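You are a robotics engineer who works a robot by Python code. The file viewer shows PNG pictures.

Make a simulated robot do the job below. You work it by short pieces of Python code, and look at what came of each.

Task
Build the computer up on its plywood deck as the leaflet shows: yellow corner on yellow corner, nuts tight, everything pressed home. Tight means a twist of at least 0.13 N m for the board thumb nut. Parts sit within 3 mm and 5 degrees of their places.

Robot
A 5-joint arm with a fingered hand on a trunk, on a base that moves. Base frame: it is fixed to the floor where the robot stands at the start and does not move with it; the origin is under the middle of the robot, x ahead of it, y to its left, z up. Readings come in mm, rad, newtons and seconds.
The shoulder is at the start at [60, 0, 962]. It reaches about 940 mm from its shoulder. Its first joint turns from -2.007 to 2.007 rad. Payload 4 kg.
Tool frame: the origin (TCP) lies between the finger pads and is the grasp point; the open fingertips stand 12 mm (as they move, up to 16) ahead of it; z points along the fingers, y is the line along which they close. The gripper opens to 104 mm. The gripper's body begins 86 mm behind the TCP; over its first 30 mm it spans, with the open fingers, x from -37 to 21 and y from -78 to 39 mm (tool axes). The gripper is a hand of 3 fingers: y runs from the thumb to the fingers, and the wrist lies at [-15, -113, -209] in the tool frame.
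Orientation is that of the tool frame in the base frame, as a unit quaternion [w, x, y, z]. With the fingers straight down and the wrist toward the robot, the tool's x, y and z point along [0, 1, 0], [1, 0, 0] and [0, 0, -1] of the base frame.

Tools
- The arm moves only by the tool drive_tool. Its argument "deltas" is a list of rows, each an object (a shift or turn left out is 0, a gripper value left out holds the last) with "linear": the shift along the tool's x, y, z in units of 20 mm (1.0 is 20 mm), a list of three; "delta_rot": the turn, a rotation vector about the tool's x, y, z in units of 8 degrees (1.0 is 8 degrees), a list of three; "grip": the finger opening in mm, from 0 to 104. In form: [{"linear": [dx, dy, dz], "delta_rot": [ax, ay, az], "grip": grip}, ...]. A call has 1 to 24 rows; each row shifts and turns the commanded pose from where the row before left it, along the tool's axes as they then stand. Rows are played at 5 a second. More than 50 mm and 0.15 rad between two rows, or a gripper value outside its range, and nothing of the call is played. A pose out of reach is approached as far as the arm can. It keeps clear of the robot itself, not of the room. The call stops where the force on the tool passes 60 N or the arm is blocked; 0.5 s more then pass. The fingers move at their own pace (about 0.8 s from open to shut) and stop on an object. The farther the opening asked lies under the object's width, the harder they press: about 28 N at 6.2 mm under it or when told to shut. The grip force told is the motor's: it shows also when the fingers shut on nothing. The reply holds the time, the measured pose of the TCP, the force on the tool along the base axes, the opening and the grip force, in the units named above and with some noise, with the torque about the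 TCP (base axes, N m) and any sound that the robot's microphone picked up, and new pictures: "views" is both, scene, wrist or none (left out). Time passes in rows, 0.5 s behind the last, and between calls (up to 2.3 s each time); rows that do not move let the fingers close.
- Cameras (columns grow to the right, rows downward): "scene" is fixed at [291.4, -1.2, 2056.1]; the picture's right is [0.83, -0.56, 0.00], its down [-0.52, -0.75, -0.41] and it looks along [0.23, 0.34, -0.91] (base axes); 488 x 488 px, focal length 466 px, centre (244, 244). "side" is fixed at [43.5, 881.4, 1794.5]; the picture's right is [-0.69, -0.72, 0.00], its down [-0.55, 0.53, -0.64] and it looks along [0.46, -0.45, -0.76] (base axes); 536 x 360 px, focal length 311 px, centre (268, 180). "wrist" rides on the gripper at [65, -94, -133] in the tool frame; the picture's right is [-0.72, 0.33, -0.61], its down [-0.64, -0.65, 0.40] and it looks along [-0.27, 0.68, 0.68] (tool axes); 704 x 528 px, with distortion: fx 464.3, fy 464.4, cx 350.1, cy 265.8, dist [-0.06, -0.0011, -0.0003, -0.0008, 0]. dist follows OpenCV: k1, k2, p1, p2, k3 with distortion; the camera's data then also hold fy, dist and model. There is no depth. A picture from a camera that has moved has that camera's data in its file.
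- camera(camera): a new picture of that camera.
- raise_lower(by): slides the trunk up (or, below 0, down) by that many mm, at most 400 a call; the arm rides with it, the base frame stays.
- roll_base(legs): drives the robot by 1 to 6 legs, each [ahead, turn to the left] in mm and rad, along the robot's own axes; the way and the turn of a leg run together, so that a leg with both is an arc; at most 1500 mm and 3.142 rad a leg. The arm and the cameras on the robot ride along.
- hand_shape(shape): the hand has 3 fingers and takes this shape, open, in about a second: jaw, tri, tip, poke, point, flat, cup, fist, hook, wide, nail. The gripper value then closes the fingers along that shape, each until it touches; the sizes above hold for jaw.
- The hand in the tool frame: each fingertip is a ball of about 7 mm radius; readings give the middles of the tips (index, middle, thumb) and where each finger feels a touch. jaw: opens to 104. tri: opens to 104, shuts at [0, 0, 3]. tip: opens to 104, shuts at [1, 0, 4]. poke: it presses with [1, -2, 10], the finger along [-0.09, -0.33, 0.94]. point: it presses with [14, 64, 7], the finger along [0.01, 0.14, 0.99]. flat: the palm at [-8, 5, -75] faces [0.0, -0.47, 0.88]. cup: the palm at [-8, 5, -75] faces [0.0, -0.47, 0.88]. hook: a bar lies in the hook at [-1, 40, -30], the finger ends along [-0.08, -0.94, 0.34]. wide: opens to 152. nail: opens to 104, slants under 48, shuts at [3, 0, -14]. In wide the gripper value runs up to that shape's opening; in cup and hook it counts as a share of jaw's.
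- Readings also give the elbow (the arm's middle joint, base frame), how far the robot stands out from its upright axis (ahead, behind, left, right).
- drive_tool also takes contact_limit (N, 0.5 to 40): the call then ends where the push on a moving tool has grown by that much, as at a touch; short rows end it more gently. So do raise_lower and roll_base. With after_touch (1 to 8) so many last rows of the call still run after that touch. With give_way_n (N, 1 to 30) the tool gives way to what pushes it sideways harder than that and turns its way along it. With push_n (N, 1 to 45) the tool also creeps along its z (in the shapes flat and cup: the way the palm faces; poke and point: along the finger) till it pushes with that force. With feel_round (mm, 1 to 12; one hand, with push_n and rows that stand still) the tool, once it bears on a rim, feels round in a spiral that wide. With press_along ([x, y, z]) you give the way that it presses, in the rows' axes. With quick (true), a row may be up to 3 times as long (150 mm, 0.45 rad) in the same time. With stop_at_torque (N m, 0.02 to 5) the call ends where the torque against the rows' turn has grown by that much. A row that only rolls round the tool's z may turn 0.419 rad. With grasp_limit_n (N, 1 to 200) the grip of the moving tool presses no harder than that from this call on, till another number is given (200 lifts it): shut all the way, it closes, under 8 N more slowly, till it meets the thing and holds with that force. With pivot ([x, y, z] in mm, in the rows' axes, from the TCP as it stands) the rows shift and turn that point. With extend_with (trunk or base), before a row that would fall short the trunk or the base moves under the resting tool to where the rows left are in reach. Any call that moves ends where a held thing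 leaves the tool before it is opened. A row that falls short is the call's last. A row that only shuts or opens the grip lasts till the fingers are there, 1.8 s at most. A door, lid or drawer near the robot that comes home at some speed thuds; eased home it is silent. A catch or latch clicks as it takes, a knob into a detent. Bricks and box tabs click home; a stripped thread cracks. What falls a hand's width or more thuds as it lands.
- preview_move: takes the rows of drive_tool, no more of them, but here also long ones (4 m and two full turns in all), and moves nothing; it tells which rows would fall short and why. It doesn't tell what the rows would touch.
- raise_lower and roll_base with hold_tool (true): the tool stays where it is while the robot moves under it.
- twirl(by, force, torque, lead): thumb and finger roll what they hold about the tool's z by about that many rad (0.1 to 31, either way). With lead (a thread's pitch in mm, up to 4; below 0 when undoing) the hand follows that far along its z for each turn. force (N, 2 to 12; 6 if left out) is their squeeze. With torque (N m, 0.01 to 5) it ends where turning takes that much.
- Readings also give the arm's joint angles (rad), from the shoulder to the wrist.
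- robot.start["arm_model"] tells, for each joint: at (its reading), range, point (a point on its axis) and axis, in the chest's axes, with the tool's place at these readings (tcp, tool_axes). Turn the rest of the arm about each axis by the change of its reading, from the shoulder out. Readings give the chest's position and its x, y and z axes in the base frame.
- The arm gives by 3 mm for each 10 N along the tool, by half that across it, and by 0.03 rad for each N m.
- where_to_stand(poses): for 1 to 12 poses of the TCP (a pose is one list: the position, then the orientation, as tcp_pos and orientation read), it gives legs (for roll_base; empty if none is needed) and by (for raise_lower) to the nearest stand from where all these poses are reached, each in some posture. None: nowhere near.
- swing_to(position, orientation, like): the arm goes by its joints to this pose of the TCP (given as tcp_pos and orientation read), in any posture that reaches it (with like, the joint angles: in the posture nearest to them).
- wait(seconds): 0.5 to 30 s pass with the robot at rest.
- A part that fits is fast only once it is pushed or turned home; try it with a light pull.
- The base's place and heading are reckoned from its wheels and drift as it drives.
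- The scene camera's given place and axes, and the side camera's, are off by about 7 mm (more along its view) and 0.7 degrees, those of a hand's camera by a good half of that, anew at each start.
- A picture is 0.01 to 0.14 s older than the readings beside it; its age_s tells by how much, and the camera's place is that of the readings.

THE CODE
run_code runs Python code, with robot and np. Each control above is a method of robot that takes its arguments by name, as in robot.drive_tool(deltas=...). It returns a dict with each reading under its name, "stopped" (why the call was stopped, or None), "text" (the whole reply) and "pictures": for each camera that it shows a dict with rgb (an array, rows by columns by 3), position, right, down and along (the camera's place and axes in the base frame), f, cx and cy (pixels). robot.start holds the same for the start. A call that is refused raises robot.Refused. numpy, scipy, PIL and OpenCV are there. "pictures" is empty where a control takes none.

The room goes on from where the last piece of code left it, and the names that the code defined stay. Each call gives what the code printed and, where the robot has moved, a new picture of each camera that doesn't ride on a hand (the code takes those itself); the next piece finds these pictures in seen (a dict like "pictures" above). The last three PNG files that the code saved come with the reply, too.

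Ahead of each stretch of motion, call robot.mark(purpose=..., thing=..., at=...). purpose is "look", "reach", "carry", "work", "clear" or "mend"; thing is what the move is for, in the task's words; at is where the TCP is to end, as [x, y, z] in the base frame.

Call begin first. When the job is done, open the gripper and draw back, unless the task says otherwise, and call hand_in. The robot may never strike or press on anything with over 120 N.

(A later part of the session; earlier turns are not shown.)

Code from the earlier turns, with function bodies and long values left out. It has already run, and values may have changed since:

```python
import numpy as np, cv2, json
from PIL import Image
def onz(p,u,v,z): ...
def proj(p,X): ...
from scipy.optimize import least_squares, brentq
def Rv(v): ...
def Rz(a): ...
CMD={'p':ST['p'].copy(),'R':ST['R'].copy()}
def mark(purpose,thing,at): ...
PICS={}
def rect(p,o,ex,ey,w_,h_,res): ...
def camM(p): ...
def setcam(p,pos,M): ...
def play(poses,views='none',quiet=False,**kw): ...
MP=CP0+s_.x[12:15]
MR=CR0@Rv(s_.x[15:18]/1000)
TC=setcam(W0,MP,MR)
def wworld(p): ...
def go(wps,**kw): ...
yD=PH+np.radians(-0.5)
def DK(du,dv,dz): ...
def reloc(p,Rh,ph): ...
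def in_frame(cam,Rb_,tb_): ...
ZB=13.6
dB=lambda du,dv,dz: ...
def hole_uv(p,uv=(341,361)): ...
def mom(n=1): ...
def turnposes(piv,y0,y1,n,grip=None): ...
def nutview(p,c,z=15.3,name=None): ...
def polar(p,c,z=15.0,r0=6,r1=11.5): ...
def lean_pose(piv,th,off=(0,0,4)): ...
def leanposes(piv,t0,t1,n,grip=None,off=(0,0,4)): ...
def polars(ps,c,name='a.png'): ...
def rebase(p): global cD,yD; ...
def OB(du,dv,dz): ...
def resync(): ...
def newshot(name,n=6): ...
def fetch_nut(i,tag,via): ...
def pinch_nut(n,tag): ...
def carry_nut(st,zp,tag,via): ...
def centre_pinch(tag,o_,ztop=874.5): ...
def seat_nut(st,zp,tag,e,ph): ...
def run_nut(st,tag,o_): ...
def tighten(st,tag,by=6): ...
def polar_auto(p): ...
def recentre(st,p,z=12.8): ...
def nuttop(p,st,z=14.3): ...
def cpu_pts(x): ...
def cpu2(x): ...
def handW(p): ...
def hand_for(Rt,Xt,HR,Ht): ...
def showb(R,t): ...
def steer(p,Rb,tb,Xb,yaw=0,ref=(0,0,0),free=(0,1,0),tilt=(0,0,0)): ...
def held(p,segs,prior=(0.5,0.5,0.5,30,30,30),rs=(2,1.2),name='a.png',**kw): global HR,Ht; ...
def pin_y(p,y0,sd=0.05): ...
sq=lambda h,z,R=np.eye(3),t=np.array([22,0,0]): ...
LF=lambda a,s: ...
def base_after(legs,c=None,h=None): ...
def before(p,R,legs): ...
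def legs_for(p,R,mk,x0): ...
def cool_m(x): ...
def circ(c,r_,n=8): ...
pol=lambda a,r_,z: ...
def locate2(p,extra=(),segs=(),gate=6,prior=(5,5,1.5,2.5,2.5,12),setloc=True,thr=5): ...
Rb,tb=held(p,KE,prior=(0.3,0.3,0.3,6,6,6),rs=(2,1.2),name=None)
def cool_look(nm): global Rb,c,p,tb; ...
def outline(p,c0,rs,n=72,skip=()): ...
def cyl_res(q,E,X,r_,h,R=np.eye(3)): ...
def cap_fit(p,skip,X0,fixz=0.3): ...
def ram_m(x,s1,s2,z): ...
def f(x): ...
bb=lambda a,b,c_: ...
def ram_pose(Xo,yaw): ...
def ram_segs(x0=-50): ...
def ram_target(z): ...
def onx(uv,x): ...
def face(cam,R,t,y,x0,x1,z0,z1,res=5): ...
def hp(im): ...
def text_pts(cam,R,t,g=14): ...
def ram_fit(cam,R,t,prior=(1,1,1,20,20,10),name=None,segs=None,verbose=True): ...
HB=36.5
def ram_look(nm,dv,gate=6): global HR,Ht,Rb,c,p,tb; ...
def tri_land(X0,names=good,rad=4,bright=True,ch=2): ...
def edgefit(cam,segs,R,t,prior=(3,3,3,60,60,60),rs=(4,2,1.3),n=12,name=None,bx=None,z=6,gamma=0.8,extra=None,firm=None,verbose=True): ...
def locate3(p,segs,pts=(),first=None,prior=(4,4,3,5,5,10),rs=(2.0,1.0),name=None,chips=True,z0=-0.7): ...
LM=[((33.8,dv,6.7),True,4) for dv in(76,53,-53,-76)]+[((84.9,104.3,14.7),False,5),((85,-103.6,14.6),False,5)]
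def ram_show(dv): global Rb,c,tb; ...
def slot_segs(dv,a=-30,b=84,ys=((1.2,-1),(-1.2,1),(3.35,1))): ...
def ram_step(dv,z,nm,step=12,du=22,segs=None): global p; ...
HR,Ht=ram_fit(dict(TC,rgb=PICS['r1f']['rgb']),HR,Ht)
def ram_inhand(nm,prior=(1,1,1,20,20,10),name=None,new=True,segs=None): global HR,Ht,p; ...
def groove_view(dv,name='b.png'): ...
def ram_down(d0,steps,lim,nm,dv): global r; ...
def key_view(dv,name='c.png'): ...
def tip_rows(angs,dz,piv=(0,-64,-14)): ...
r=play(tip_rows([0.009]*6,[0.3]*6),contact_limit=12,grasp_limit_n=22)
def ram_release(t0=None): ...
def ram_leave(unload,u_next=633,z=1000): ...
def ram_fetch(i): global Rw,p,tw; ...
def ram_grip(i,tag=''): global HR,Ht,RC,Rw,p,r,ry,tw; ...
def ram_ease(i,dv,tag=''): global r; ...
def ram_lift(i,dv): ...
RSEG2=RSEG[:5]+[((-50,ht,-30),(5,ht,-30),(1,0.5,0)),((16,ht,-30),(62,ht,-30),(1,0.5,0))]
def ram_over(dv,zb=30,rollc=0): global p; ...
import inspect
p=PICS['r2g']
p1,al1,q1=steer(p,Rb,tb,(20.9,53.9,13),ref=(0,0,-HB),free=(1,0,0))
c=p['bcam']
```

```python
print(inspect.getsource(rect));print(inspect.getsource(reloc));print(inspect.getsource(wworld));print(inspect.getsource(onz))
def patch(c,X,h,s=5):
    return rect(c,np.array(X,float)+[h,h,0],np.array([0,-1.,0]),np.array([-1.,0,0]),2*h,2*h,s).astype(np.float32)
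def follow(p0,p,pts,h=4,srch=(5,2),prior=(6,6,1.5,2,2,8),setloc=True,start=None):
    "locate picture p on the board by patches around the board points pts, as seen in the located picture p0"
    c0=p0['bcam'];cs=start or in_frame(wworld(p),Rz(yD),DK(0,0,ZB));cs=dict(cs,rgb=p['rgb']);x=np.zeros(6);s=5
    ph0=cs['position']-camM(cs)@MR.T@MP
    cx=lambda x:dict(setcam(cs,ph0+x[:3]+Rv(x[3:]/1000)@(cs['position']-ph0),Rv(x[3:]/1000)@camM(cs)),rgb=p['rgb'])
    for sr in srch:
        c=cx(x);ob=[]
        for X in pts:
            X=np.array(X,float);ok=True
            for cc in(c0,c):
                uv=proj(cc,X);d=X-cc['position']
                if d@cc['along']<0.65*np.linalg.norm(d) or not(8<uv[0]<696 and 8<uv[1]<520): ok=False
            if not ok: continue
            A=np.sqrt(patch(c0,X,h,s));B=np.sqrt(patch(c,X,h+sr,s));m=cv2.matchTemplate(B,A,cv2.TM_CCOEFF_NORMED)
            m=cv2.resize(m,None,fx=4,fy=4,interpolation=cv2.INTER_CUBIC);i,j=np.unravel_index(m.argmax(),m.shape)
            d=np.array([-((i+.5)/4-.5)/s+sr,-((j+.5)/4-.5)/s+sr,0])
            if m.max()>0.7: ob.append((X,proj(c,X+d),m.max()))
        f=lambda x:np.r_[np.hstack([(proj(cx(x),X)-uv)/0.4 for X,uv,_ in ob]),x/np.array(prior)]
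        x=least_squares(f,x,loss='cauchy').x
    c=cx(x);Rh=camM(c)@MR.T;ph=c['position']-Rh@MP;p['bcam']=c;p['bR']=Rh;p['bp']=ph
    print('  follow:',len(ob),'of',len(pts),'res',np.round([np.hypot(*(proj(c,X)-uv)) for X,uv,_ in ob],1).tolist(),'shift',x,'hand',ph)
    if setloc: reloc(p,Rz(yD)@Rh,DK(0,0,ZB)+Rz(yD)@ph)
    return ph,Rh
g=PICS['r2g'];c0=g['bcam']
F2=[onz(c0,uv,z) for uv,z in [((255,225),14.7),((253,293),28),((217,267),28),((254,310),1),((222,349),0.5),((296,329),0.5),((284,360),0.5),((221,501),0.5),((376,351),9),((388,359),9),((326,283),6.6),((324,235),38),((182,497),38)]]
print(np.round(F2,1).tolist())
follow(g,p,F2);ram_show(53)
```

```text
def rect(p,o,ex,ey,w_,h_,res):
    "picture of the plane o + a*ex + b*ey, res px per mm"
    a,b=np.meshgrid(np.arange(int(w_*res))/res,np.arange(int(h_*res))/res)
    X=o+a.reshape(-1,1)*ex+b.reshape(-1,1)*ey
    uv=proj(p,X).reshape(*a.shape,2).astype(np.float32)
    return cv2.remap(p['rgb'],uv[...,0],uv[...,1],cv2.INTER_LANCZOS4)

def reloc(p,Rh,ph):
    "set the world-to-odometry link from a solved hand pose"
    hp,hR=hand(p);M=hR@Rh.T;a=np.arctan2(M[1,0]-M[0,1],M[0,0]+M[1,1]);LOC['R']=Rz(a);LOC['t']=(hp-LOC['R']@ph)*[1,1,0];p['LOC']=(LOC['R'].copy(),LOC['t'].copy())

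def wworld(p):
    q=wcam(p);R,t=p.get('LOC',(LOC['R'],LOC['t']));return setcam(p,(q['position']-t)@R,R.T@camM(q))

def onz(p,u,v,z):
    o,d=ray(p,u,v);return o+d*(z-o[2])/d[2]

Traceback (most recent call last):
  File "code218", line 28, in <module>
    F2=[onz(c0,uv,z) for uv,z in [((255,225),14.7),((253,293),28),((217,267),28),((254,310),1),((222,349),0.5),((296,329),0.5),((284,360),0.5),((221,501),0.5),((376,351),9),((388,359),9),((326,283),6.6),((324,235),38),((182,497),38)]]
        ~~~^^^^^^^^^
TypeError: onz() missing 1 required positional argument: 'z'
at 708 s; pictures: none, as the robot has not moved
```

```python
F2=[onz(c0,*uv,z) for uv,z in [((255.5,225),14.7),((253.3,274.3),28),((217.5,248.3),28),((254.8,290),1),((222.5,330),0.5),((296.8,310),0.5),((284.5,340.8),0.5),((221,482),0.5),((377.5,331),9),((388.8,339.5),9),((327,283.8),6.6),((325,235.5),38),((187.5,500),38)]]
print(np.round(F2,1).tolist())
p['LOC']=g['LOC']
follow(g,p,F2);ram_show(53);groove_view(53)
```

```text
[[85.2, 104.7, 14.7], [49.0, 94.3, 28.0], [48.9, 113.4, 28.0], [62.0, 85.4, 1.0], [33.2, 88.6, 0.5], [67.7, 60.6, 0.5], [47.7, 59.2, 0.5], [-24.3, 57.3, 0.5], [82.6, 14.9, 9.0], [82.6, 6.2, 9.0], [90.1, 53.4, 6.6], [86.7, 76.0, 38.0], [-43.8, 76.6, 38.0]]
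  follow: 13 of 13 res [0.4, 0.2, 0.1, 0.3, 0.3, 0.2, 0.5, 0.5, 0.1, 0.2, 0.8, 0.3, 0.3] shift [-0.2  0.2 -0.1  0.7 -2.   0.7] hand [18.8 51.9 37.8]
  centre [19.4 55.1 49.5] rot about du,dv,z deg [-1.22, 0.03, -0.01]
  blade ends [[85.04, 54.34, 13.03], [-46.36, 54.37, 13.09]]
at 708 s; pictures: a.png, b.png
```

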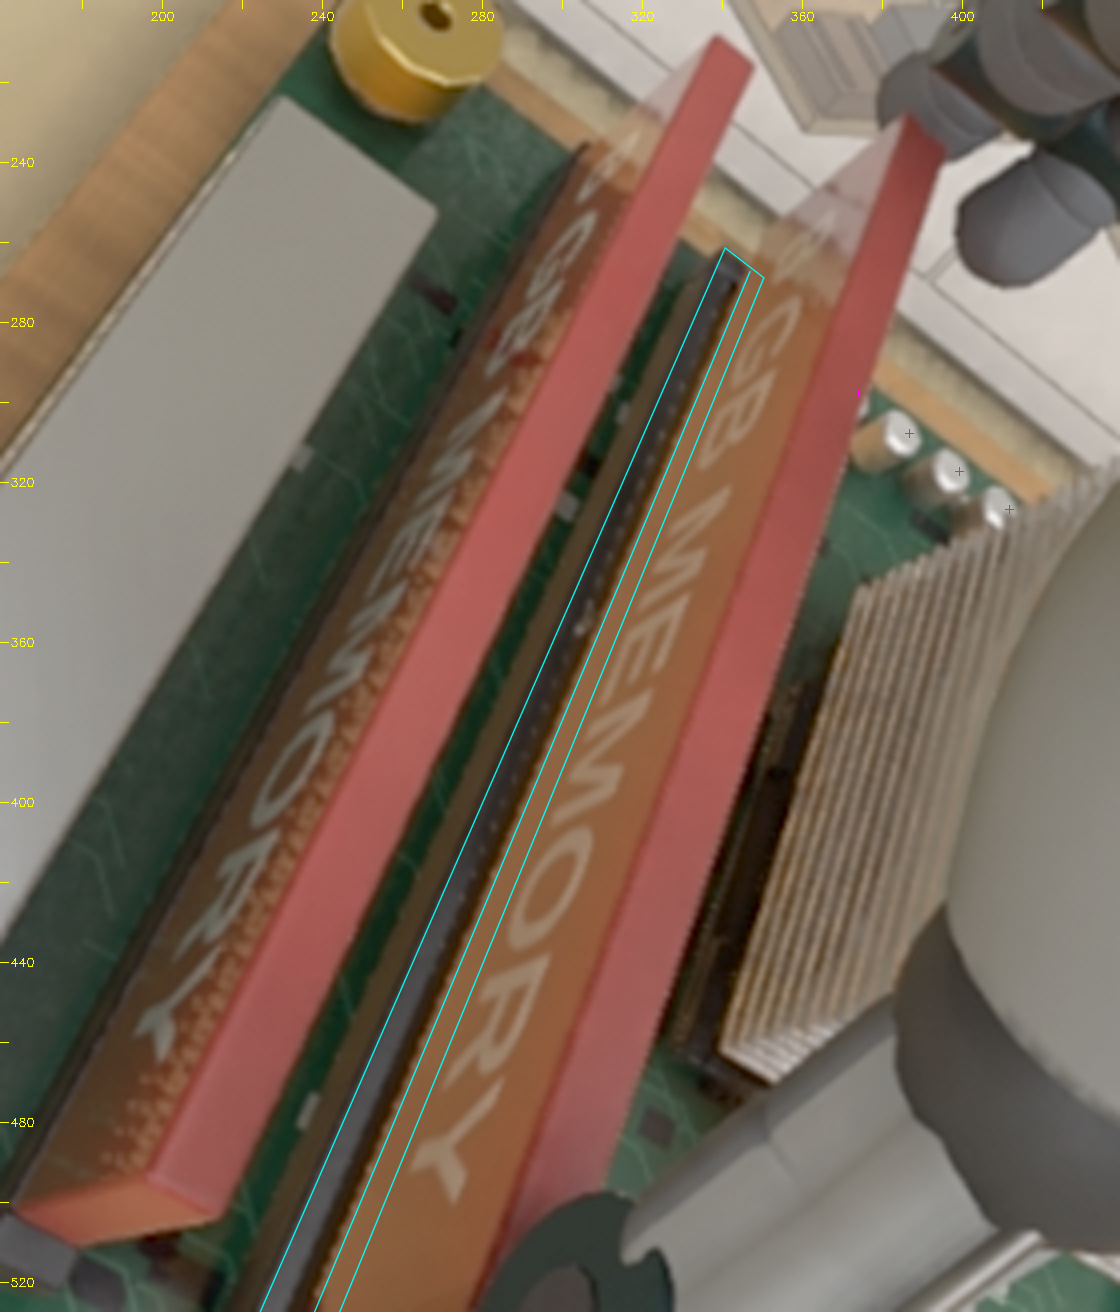

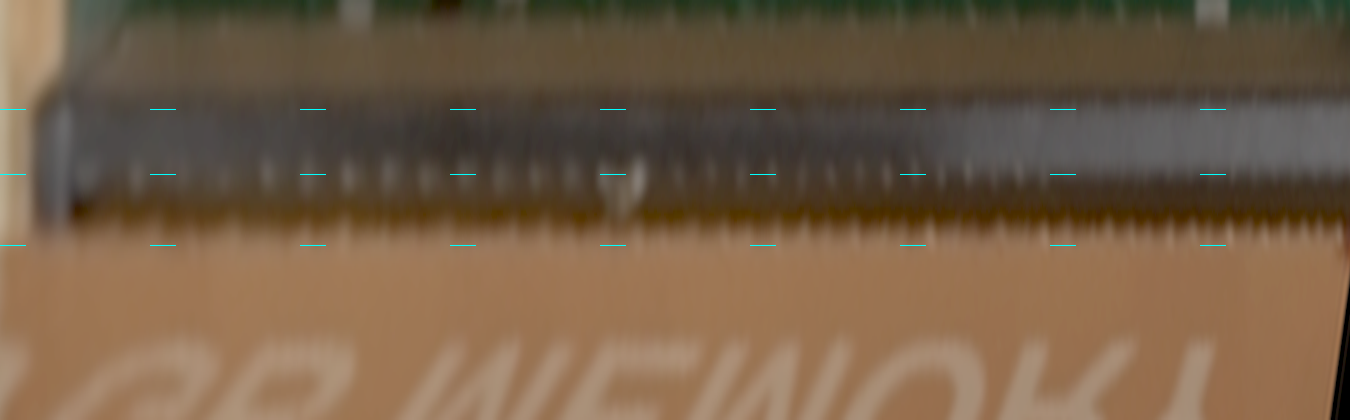

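```python
REF=dict(p=PICS['r2g'],pts=F2,segs=RSEG2)
def ram_look(nm,dv,prior=(0.5,0.5,0.7,8,30,3)):
    ram_inhand(nm,prior=prior,segs=REF['segs']);follow(REF['p'],p,REF['pts']);ram_show(dv);groove_view(dv)
def ram_down(d0,steps,lim,nm,dv,**kw):
    global r
    p1=CMD['p']+dB(*d0);P=[(p1.copy(),CMD['R'],None)]
    for s in steps: p1=p1-[0,0,s];P.append((p1.copy(),CMD['R'],None))
    r=play(P,contact_limit=lim,**kw);ram_look(nm,dv)
mark('work','memory stick',OB(21,53,24))
ram_down((1.6,-0.6,-1.5),[1.2,1.2,1.2,1.2,1.2],2.5,'r2i',53)
```

```text
time_s=709.4 | stopped=stopped in row 6: the force on the tool changed by as much as was asked; the commanded pose now lies on the row's line, as far along as the tool got | force=[0.7, -0.1, 1.1] | moment=[0.02, 0.0, 0.01] | finger_gap=133.4 | grip_force=6.9 | tcpT [679.1 429.8 928.5]
   > touch: [[6.4, 68.0, -10.7], -, [-0.5, -64.3, -12.0]]
   > stopped in row 6: the force on the tool changed by as much as was asked; the commanded pose now lies on the row's line, as far along as the tool got
   off cmd [-1.5 -1.8  0. ] [-0.001, 0.001, -0.002]
  edgefit 80 of 84 med [-0.2  0.2  0.1  0.2 -0.   0.1 -0. ] shift [ 0.1 -0.1 -0.1  0.4 -0.5  0.4] sd [0.2 0.2 0.3 3.2 2.8 1.5]
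  text 5 0.12
  ends in hand [[6.9, 66.1, -11.8], [0.3, -65.1, -13.6]] roll 1.9
  follow: 11 of 13 res [0.5, 0.2, 0.1, 0.3, 0.3, 0.2, 0.7, 0.2, 0.2, 0.5, 0.1] shift [-0.7  0.   0.1  0.5 -2.3  0.5] hand [19.8 51.2 32.9]
  centre [20.2 54.2 45.7] rot about du,dv,z deg [0.36, -0.44, -0.09]
  blade ends [[86.14, 54.36, 9.73], [-45.26, 54.56, 8.72]]
at 709 s; pictures: scene, side, a.png, b.png
```

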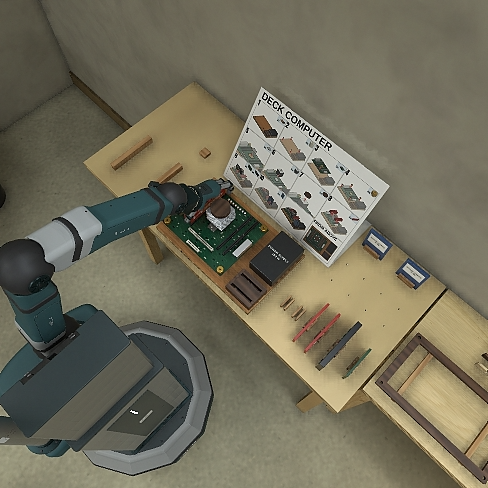

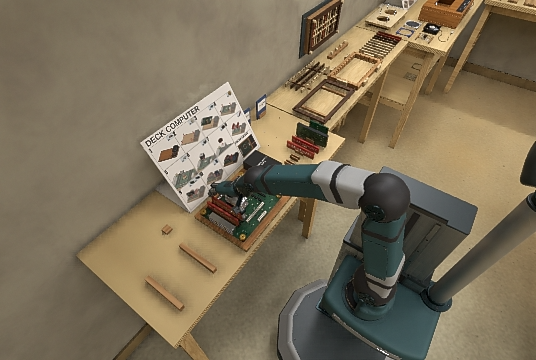

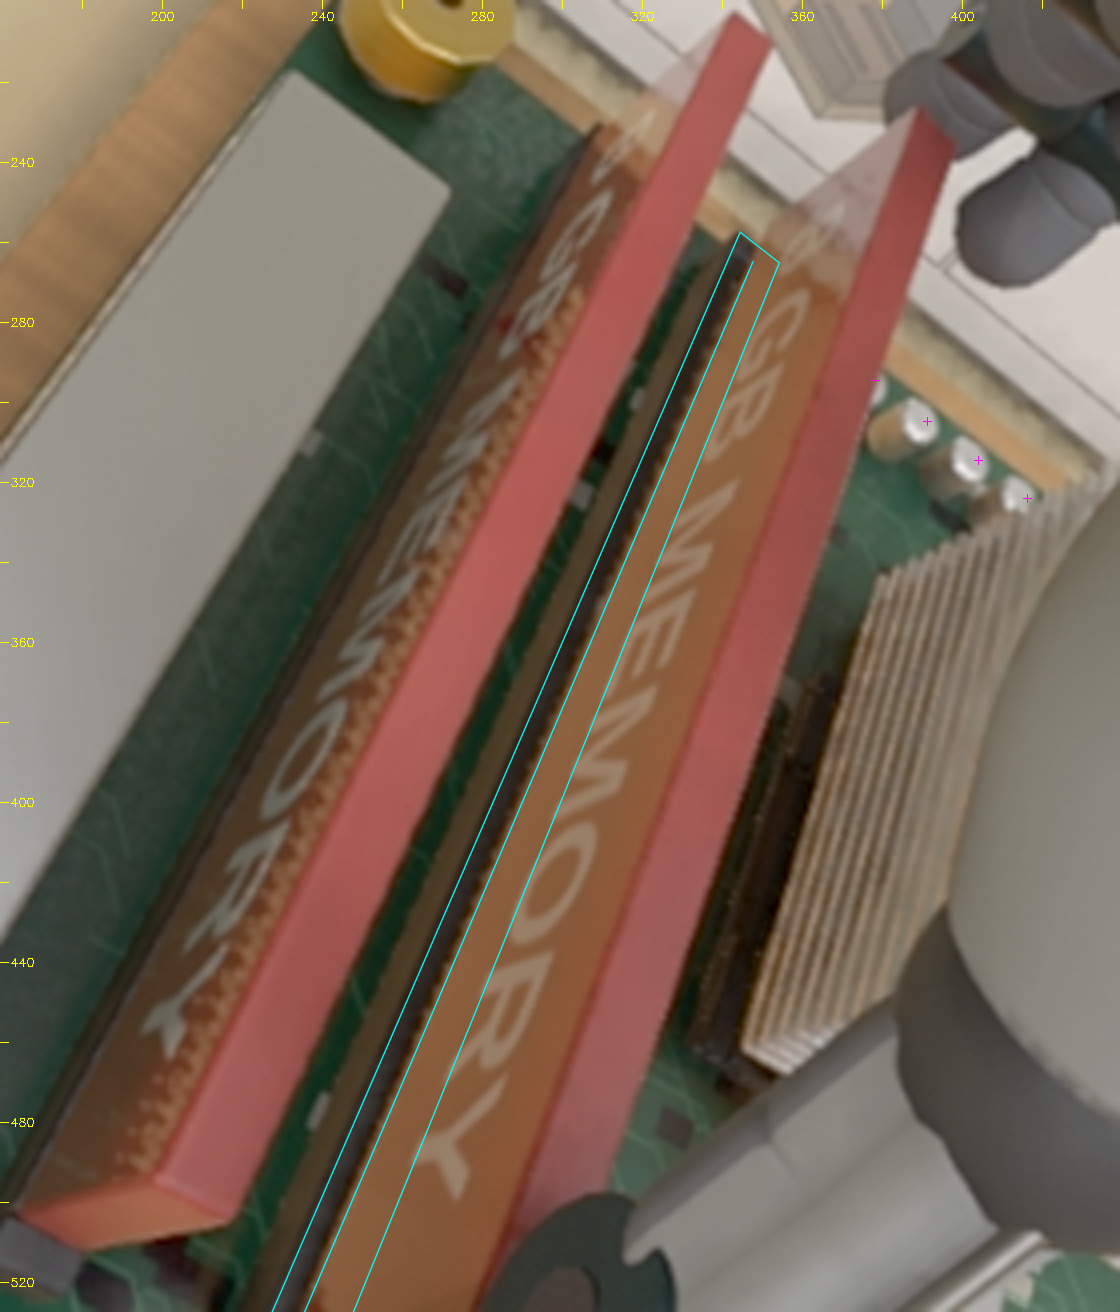

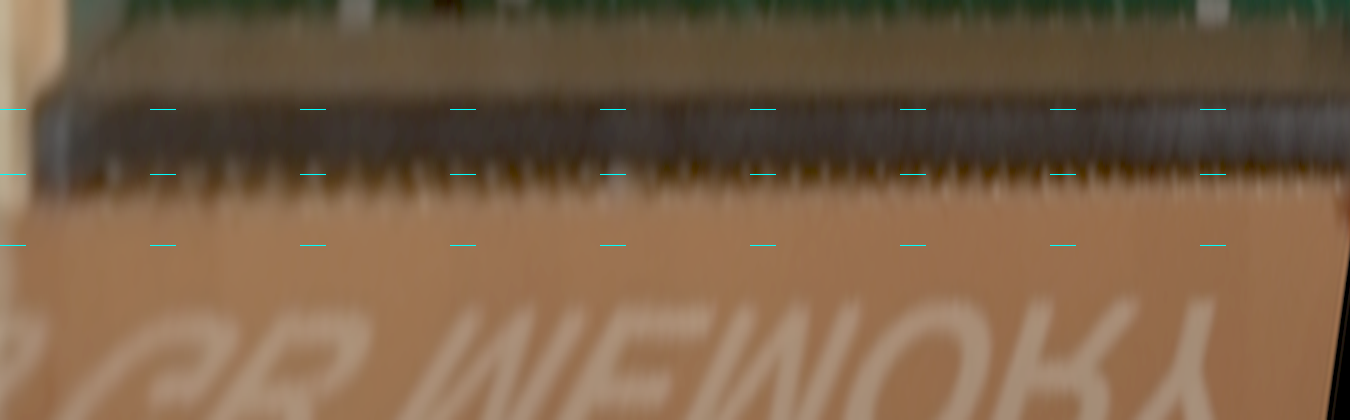

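```python
ram_down((0.7,0.2,-0.5),[1.0]*6,9,'r2j',53,grasp_limit_n=18)
```

```text
time_s=711.4 | stopped=stopped in row 7: the force on the tool changed by as much as was asked; the commanded pose now lies on the row's line, as far along as the tool got | force=[-3.1, -0.4, 2.2] | moment=[0.03, -0.11, 0.02] | finger_gap=129.0 | grip_force=17.9 | tcpT [681.3 431.  928.7]
   > touch: [[6.3, 69.3, -9.3], -, [0.2, -64.1, -12.0]]
   > stopped in row 7: the force on the tool changed by as much as was asked; the commanded pose now lies on the row's line, as far along as the tool got
   off cmd [-0.2 -0.5  0. ] [-0.0, -0.001, 0.001]
  edgefit 81 of 84 med [-0.2  0.1  0.1 -0.1 -0.1 -0.1 -0. ] shift [-0.1  0.1  0.2 -0.3  0.5 -0.2] sd [0.2 0.2 0.3 3.2 2.7 1.5]
  text 5 0.15
  ends in hand [[7.1, 67.0, -10.5], [0.7, -64.2, -12.8]] roll 3.5
  follow: 11 of 13 res [0.5, 0.3, 0.1, 0.3, 0.6, 0.2, 0.9, 0.1, 0.3, 0.3, 0.1] shift [-0.1 -0.1 -0.8  0.5 -1.4 -0.4] hand [20.5 51.8 32.5]
  centre [21.9 55.1 44.3] rot about du,dv,z deg [-1.14, -0.27, -0.02]
  blade ends [[87.75, 54.4, 8.16], [-43.65, 54.44, 7.54]]
at 711 s; pictures: scene, side, a.png, b.png
```

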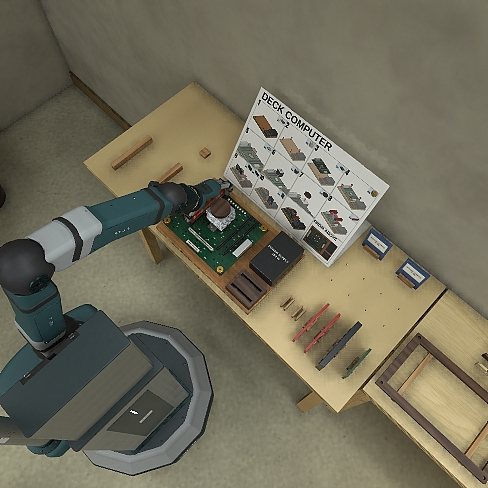

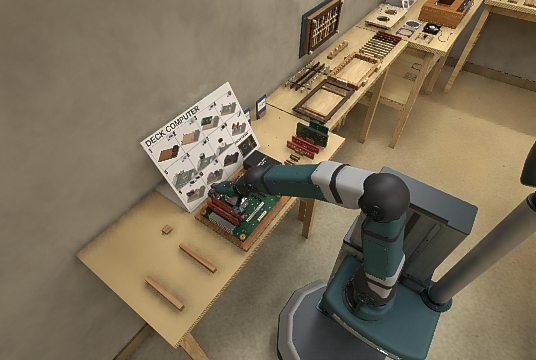

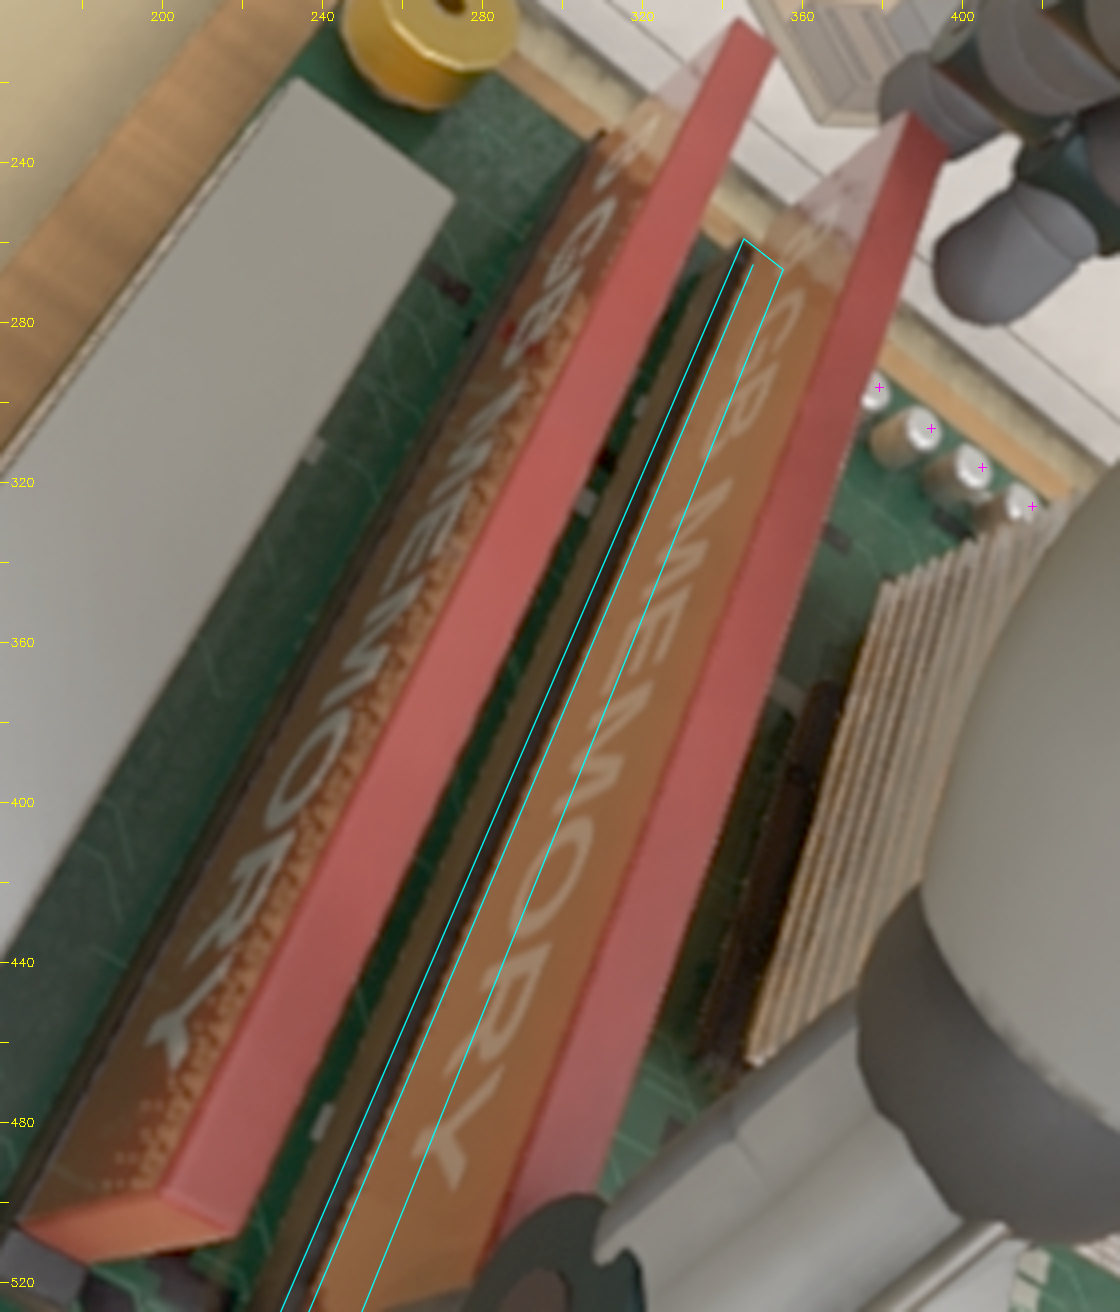

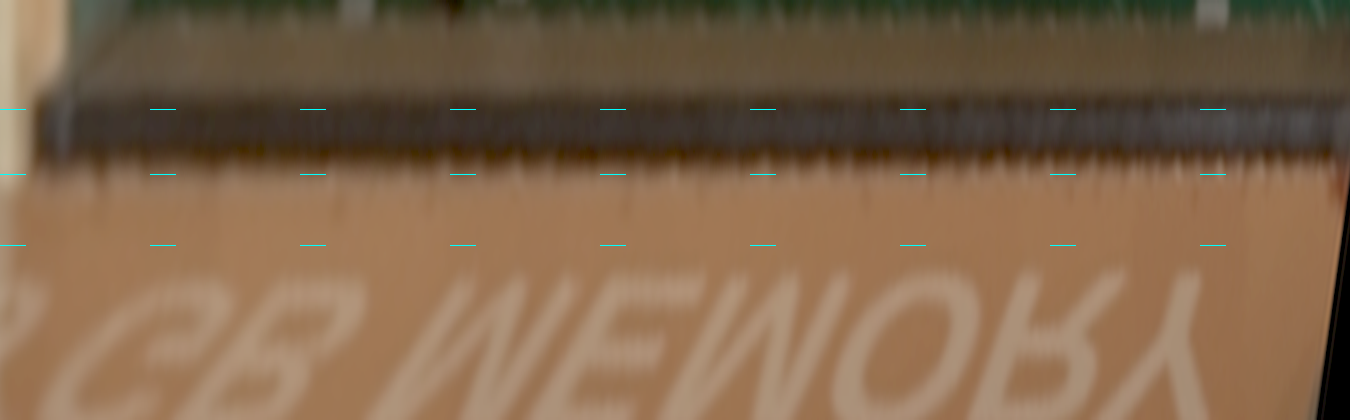

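```python
CMD['p']=CMD['p'].copy()
P=tip_rows([0.002,0.003,0.004,0.004,0.005,0.005,0.005,0.005,0.005,0.005],[1.2,1.2,1.2,1.1,1.1,1,1,1,1,1])
P=[(a+dB(-1,-0.6,0),b,c_) for a,b,c_ in P]
r=play(P,contact_limit=22,grasp_limit_n=22);ram_look('r2k',53)
```

```text
time_s=713.8 | stopped=None | force=[-3.1, -0.1, 21.2] | moment=[0.08, -0.09, 0.04] | finger_gap=128.3 | grip_force=21.8 | tcpT [678.9 429.7 922.8]
   > touch: [[6.8, 69.3, -17.6], -, [-0.5, -63.3, -14.0]]
   off cmd [-0.8 -1.4  7.6] [0.001, -0.011, -0.001]
  edgefit 81 of 84 med [-0.1  0.2  0.3 -0.1 -0.  -0.   0.2] shift [ 0.  -0.1 -0.1 -0.9 -0.5 -0.1] sd [0.1 0.2 0.3 3.1 2.7 1.4]
  text 5 0.13
  ends in hand [[7.7, 67.5, -17.2], [1.0, -63.7, -15.1]] roll 1.8
  follow: 11 of 13 res [0.7, 0.3, 0.2, 0.3, 0.2, 0.2, 0.7, 0.2, 0.5, 0.3, 0.2] shift [ 0.6  1.   1.   1.4 -3.4  1.8] hand [19.4 50.6 28.2]
  centre [21.6 54.2 44.5] rot about du,dv,z deg [0.47, -0.41, -0.01]
  blade ends [[87.56, 54.45, 8.44], [-43.84, 54.48, 7.5]]
at 714 s; pictures: scene, side, a.png, b.png
```

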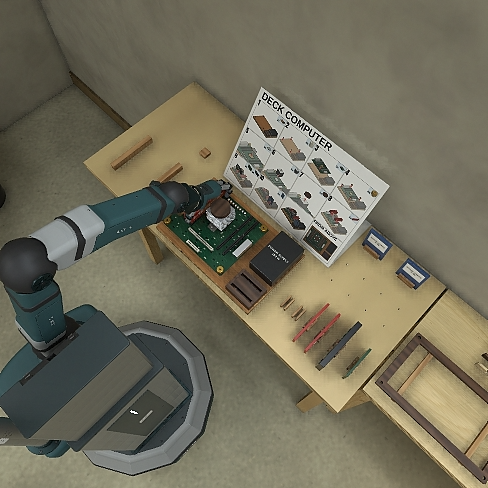

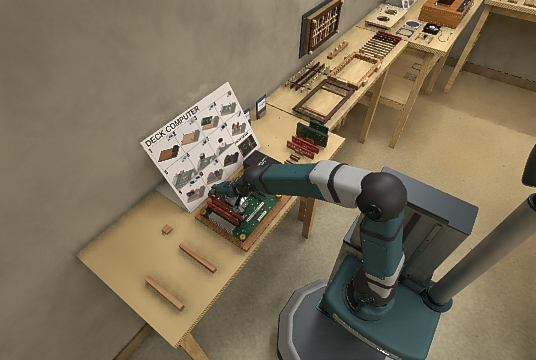

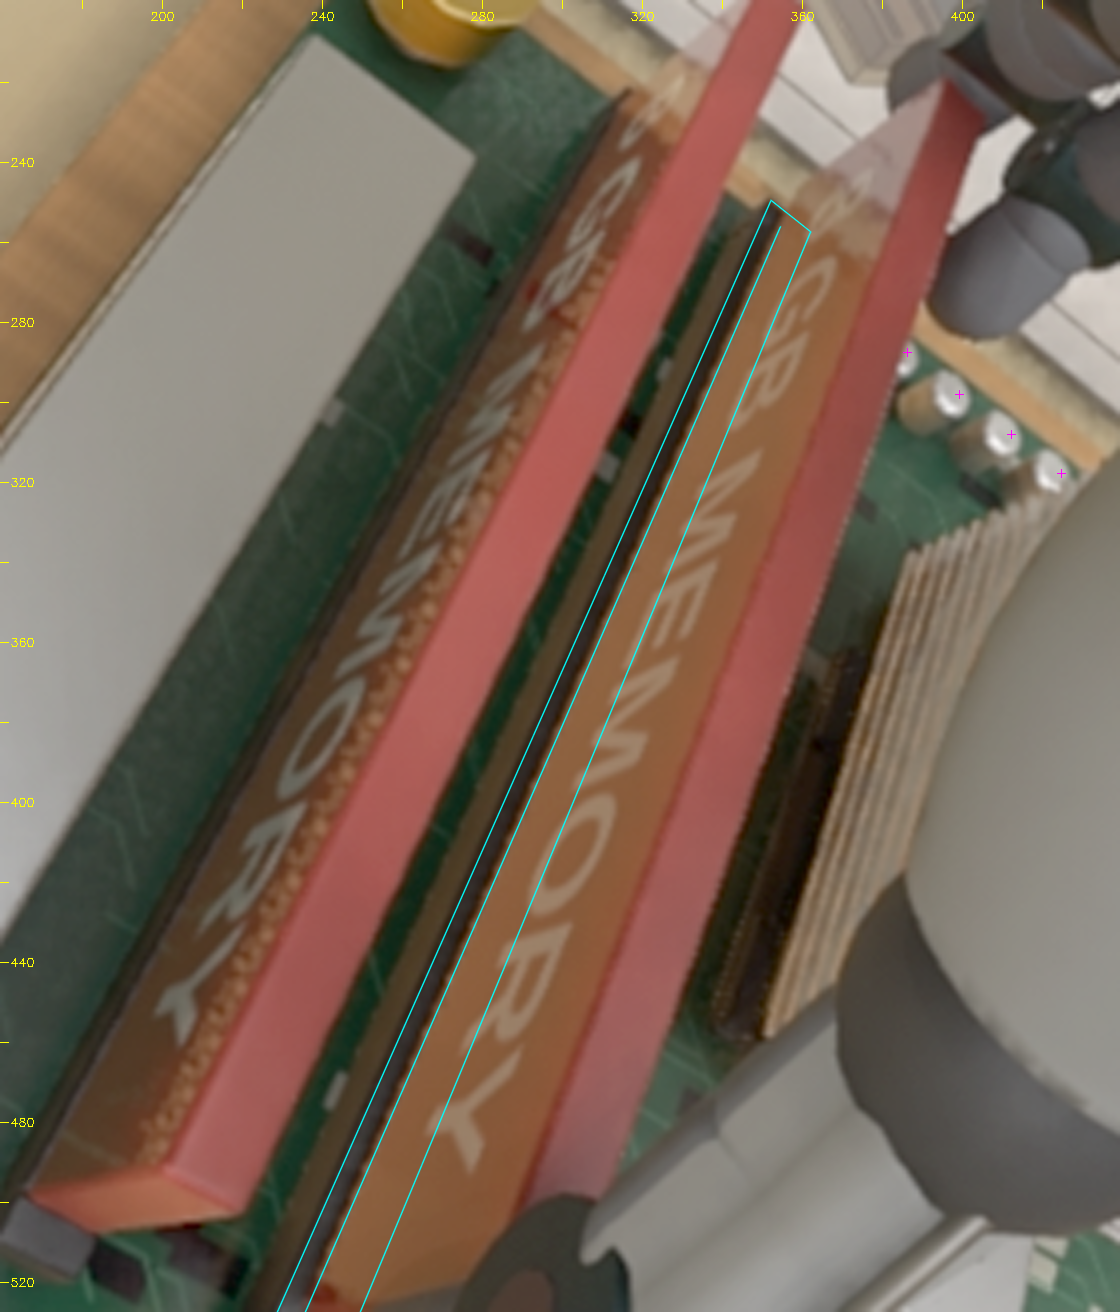

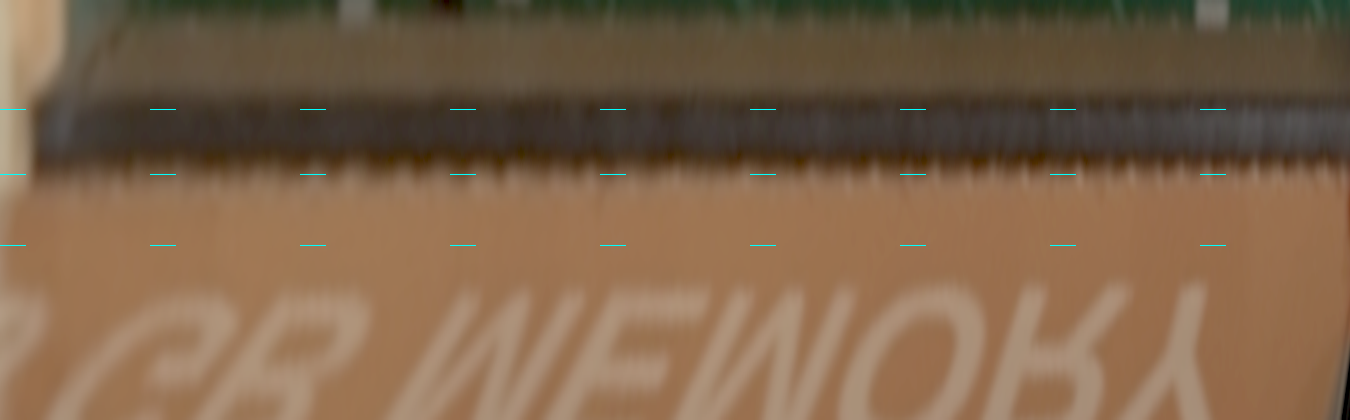

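```python
r=play(tip_rows([-0.008]*6,[0.4]*6,piv=(6,69,-17)),contact_limit=12,grasp_limit_n=24);ram_look('r2l',53)
```

```text
time_s=715.5 | stopped=None | force=[-2.9, 0.1, 20.9] | moment=[0.09, -0.23, 0.08] | finger_gap=123.6 | grip_force=13.9 | tcpT [680.1 431.1 916.9]
   > touch: [[8.2, 69.0, -20.0], -, [-0.4, -62.2, -18.9]]
   off cmd [-0.7  0.1  7.5] [0.004, -0.014, -0.005]
  edgefit 27 of 84 med [-0.3  0.5 -0.7  0.1  0.1 -1.2  0.5] shift [-0.  -0.1  0.1  6.2 -6.8 -1.4] sd [0.2 0.4 0.5 6.1 7.4 2.3]
  text 0 None
  ends in hand [[7.2, 66.9, -15.2], [0.5, -64.3, -15.2]] roll 2.5
  follow: 9 of 13 res [0.4, 0.4, 0.2, 0.6, 1.7, 1.7, 0.4, 0.3, 0.1] shift [ 0.4 -0.8  0.8  0.8 -0.5 -1.2] hand [20.1 51.7 22. ]
  centre [21.  54.9 37.4] rot about du,dv,z deg [-0.09, -2.29, -0.18]
  blade ends [[88.14, 54.6, 3.53], [-43.16, 55.01, -1.72]]
at 716 s; pictures: scene, side, a.png, b.png
```

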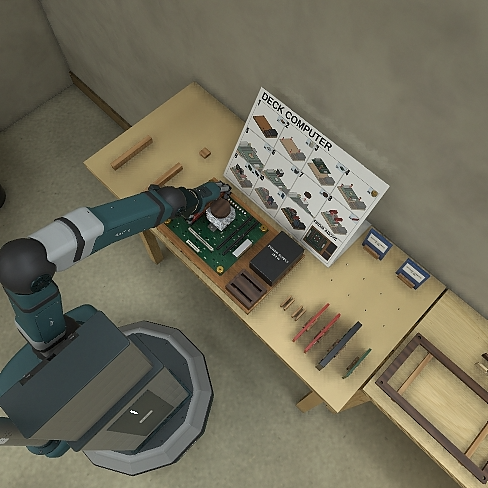

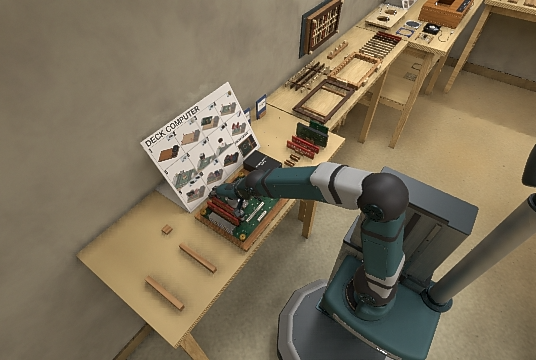

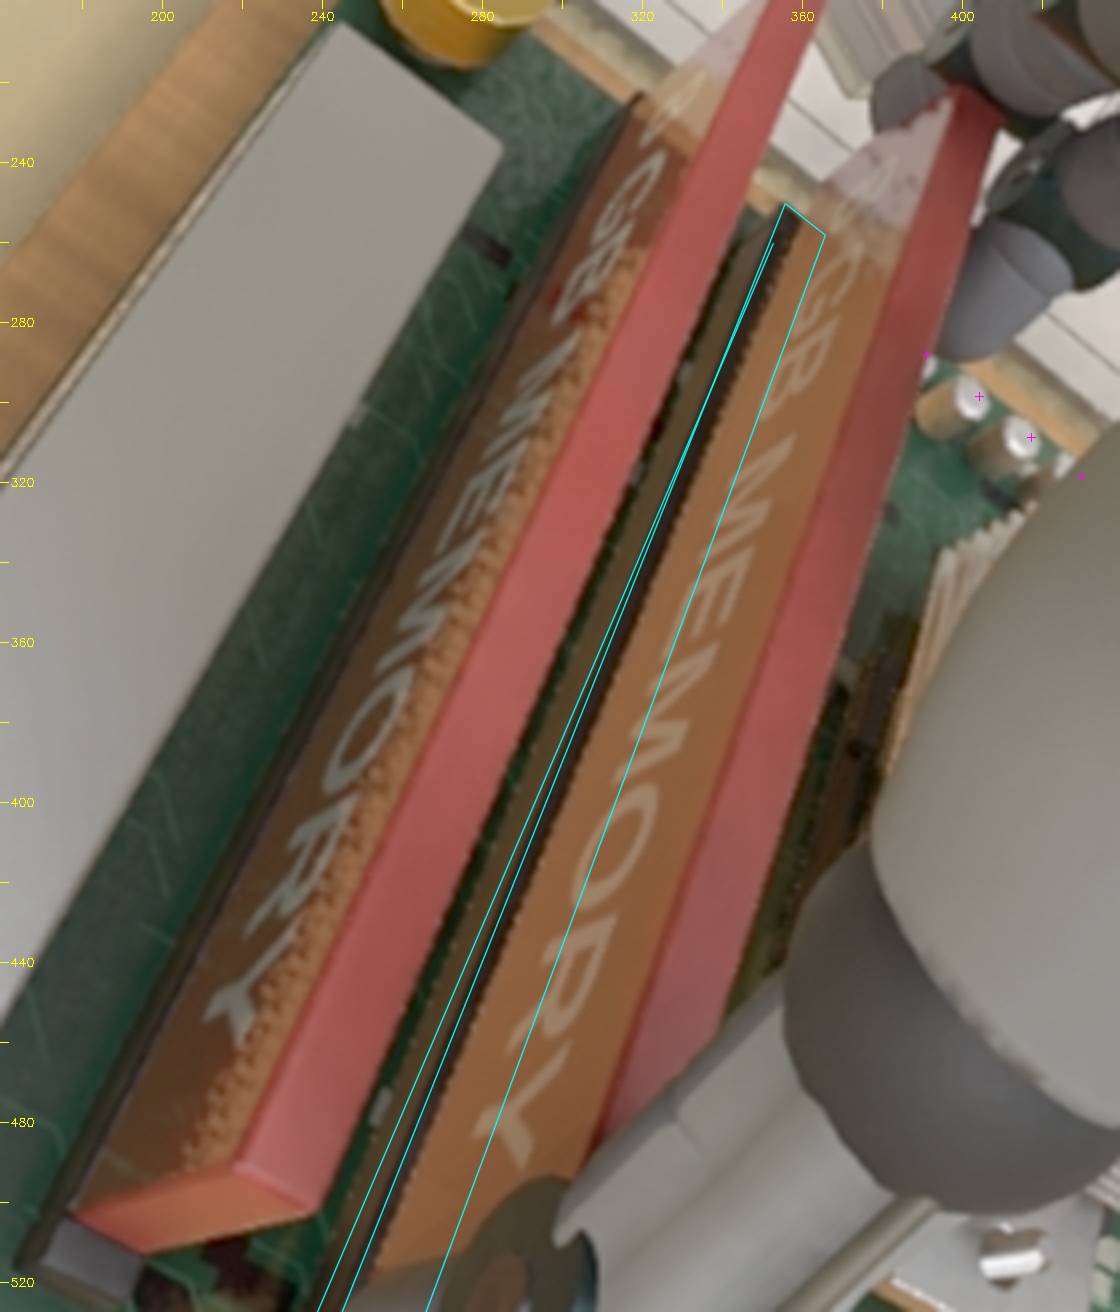

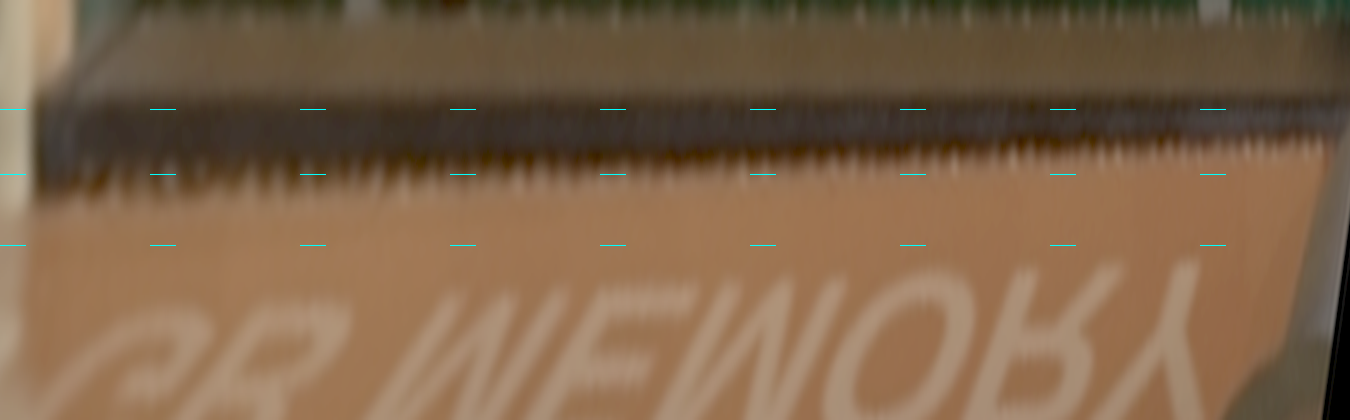

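```python
def refit(cands,segs=None):
    global HR,Ht
    best=None;tc=dict(TC,rgb=p['rgb'])
    for ctr,pit,rl in cands:
        Rb_=Rv(np.radians([rl,pit,0]));tb_=np.array(ctr,float)
        R_,t_=ram_fit(tc,p['bR'].T@Rb_,p['bR'].T@(tb_-p['bp']),prior=(1,1,1.5,20,30,5),name=None,segs=segs or REF['segs'])
        showb(p['bR']@R_,p['bp']+p['bR']@t_)
    HR,Ht=R_,t_
refit([((21,54.3,42.5),-2.5,0),((21,54.3,44),-2,0)]);ram_show(53)
```

```text
  edgefit 71 of 84 med [-0.3  0.   0.   1.3  0.4 -0.   0.1] shift [ 0.2 -0.2 -0.3  0.8 -1.5  0.7] sd [0.2 0.2 0.4 4.2 3.1 2.1]
  text 5 0.19
  centre [21.5 55.1 43.7] rot about du,dv,z deg [-1.28, -1.91, -0.1]
  edgefit 71 of 84 med [-0.3  0.   0.   1.3  0.4 -0.1  0.1] shift [-0.   0.   0.1 -1.1  0.2 -0.2] sd [0.2 0.2 0.4 4.3 3.1 2.1]
  text 5 0.21
  centre [21.6 55.  43.6] rot about du,dv,z deg [-1.24, -1.92, -0.09]
  centre [21.6 55.  43.6] rot about du,dv,z deg [-1.24, -1.92, -0.09]
  blade ends [[88.46, 54.17, 9.32], [-42.86, 54.34, 4.92]]
at 716 s; pictures: a.png
```

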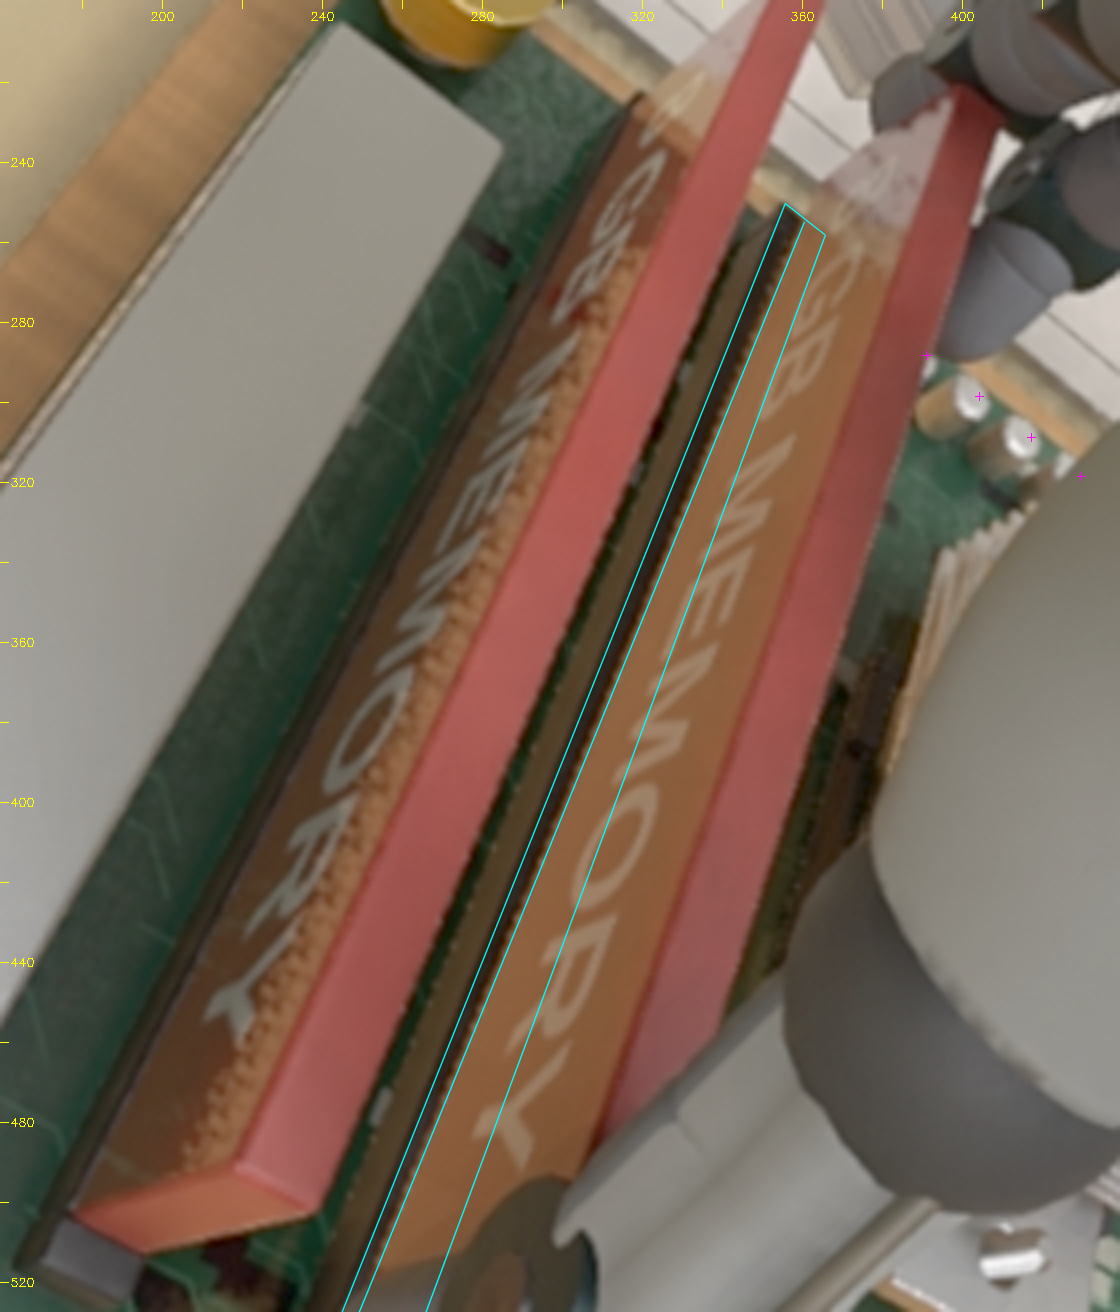

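```python
P=tip_rows([0.011]*7,[0.5]*7,piv=(0,-62,-19));P=[(a,b,118) for a,b,_ in P]
r=play(P,contact_limit=15,grasp_limit_n=22)
ram_look('r2m',53,prior=(1,1,1.5,20,30,5))
```

```text
time_s=717.4 | stopped=None | force=[0.5, -0.3, 26.5] | moment=[0.01, 0.42, 0.05] | finger_gap=126.4 | grip_force=5.2 | tcpT [679.  428.2 911.3]
   off cmd [ 0.2 -2.8 10.1] [0.001, -0.017, -0.004]
  edgefit 72 of 84 med [-0.2  0.   0.3  1.2 -0.1 -0.1  0.3] shift [-0.2  0.1  0.4 -3.8  1.9 -2. ] sd [0.2 0.2 0.3 4.1 3.2 2. ]
  text 5 0.21
  ends in hand [[8.1, 64.3, -33.2], [0.9, -66.2, -19.7]] roll 0.2
  follow: 12 of 13 res [0.2, 0.6, 0.3, 0.3, 0.3, 0.5, 1.5, 0.2, 0.5, 1.3, 0.3, 3.2] shift [ 1.1  0.9  0.8 -0.  -5.   0.3] hand [19.9 49.8 16.4]
  centre [20.  53.4 43. ] rot about du,dv,z deg [1.64, -4.22, -0.08]
  blade ends [[88.21, 54.26, 11.44], [-42.84, 54.58, 1.76]]
at 717 s; pictures: scene, side, a.png, b.png
```

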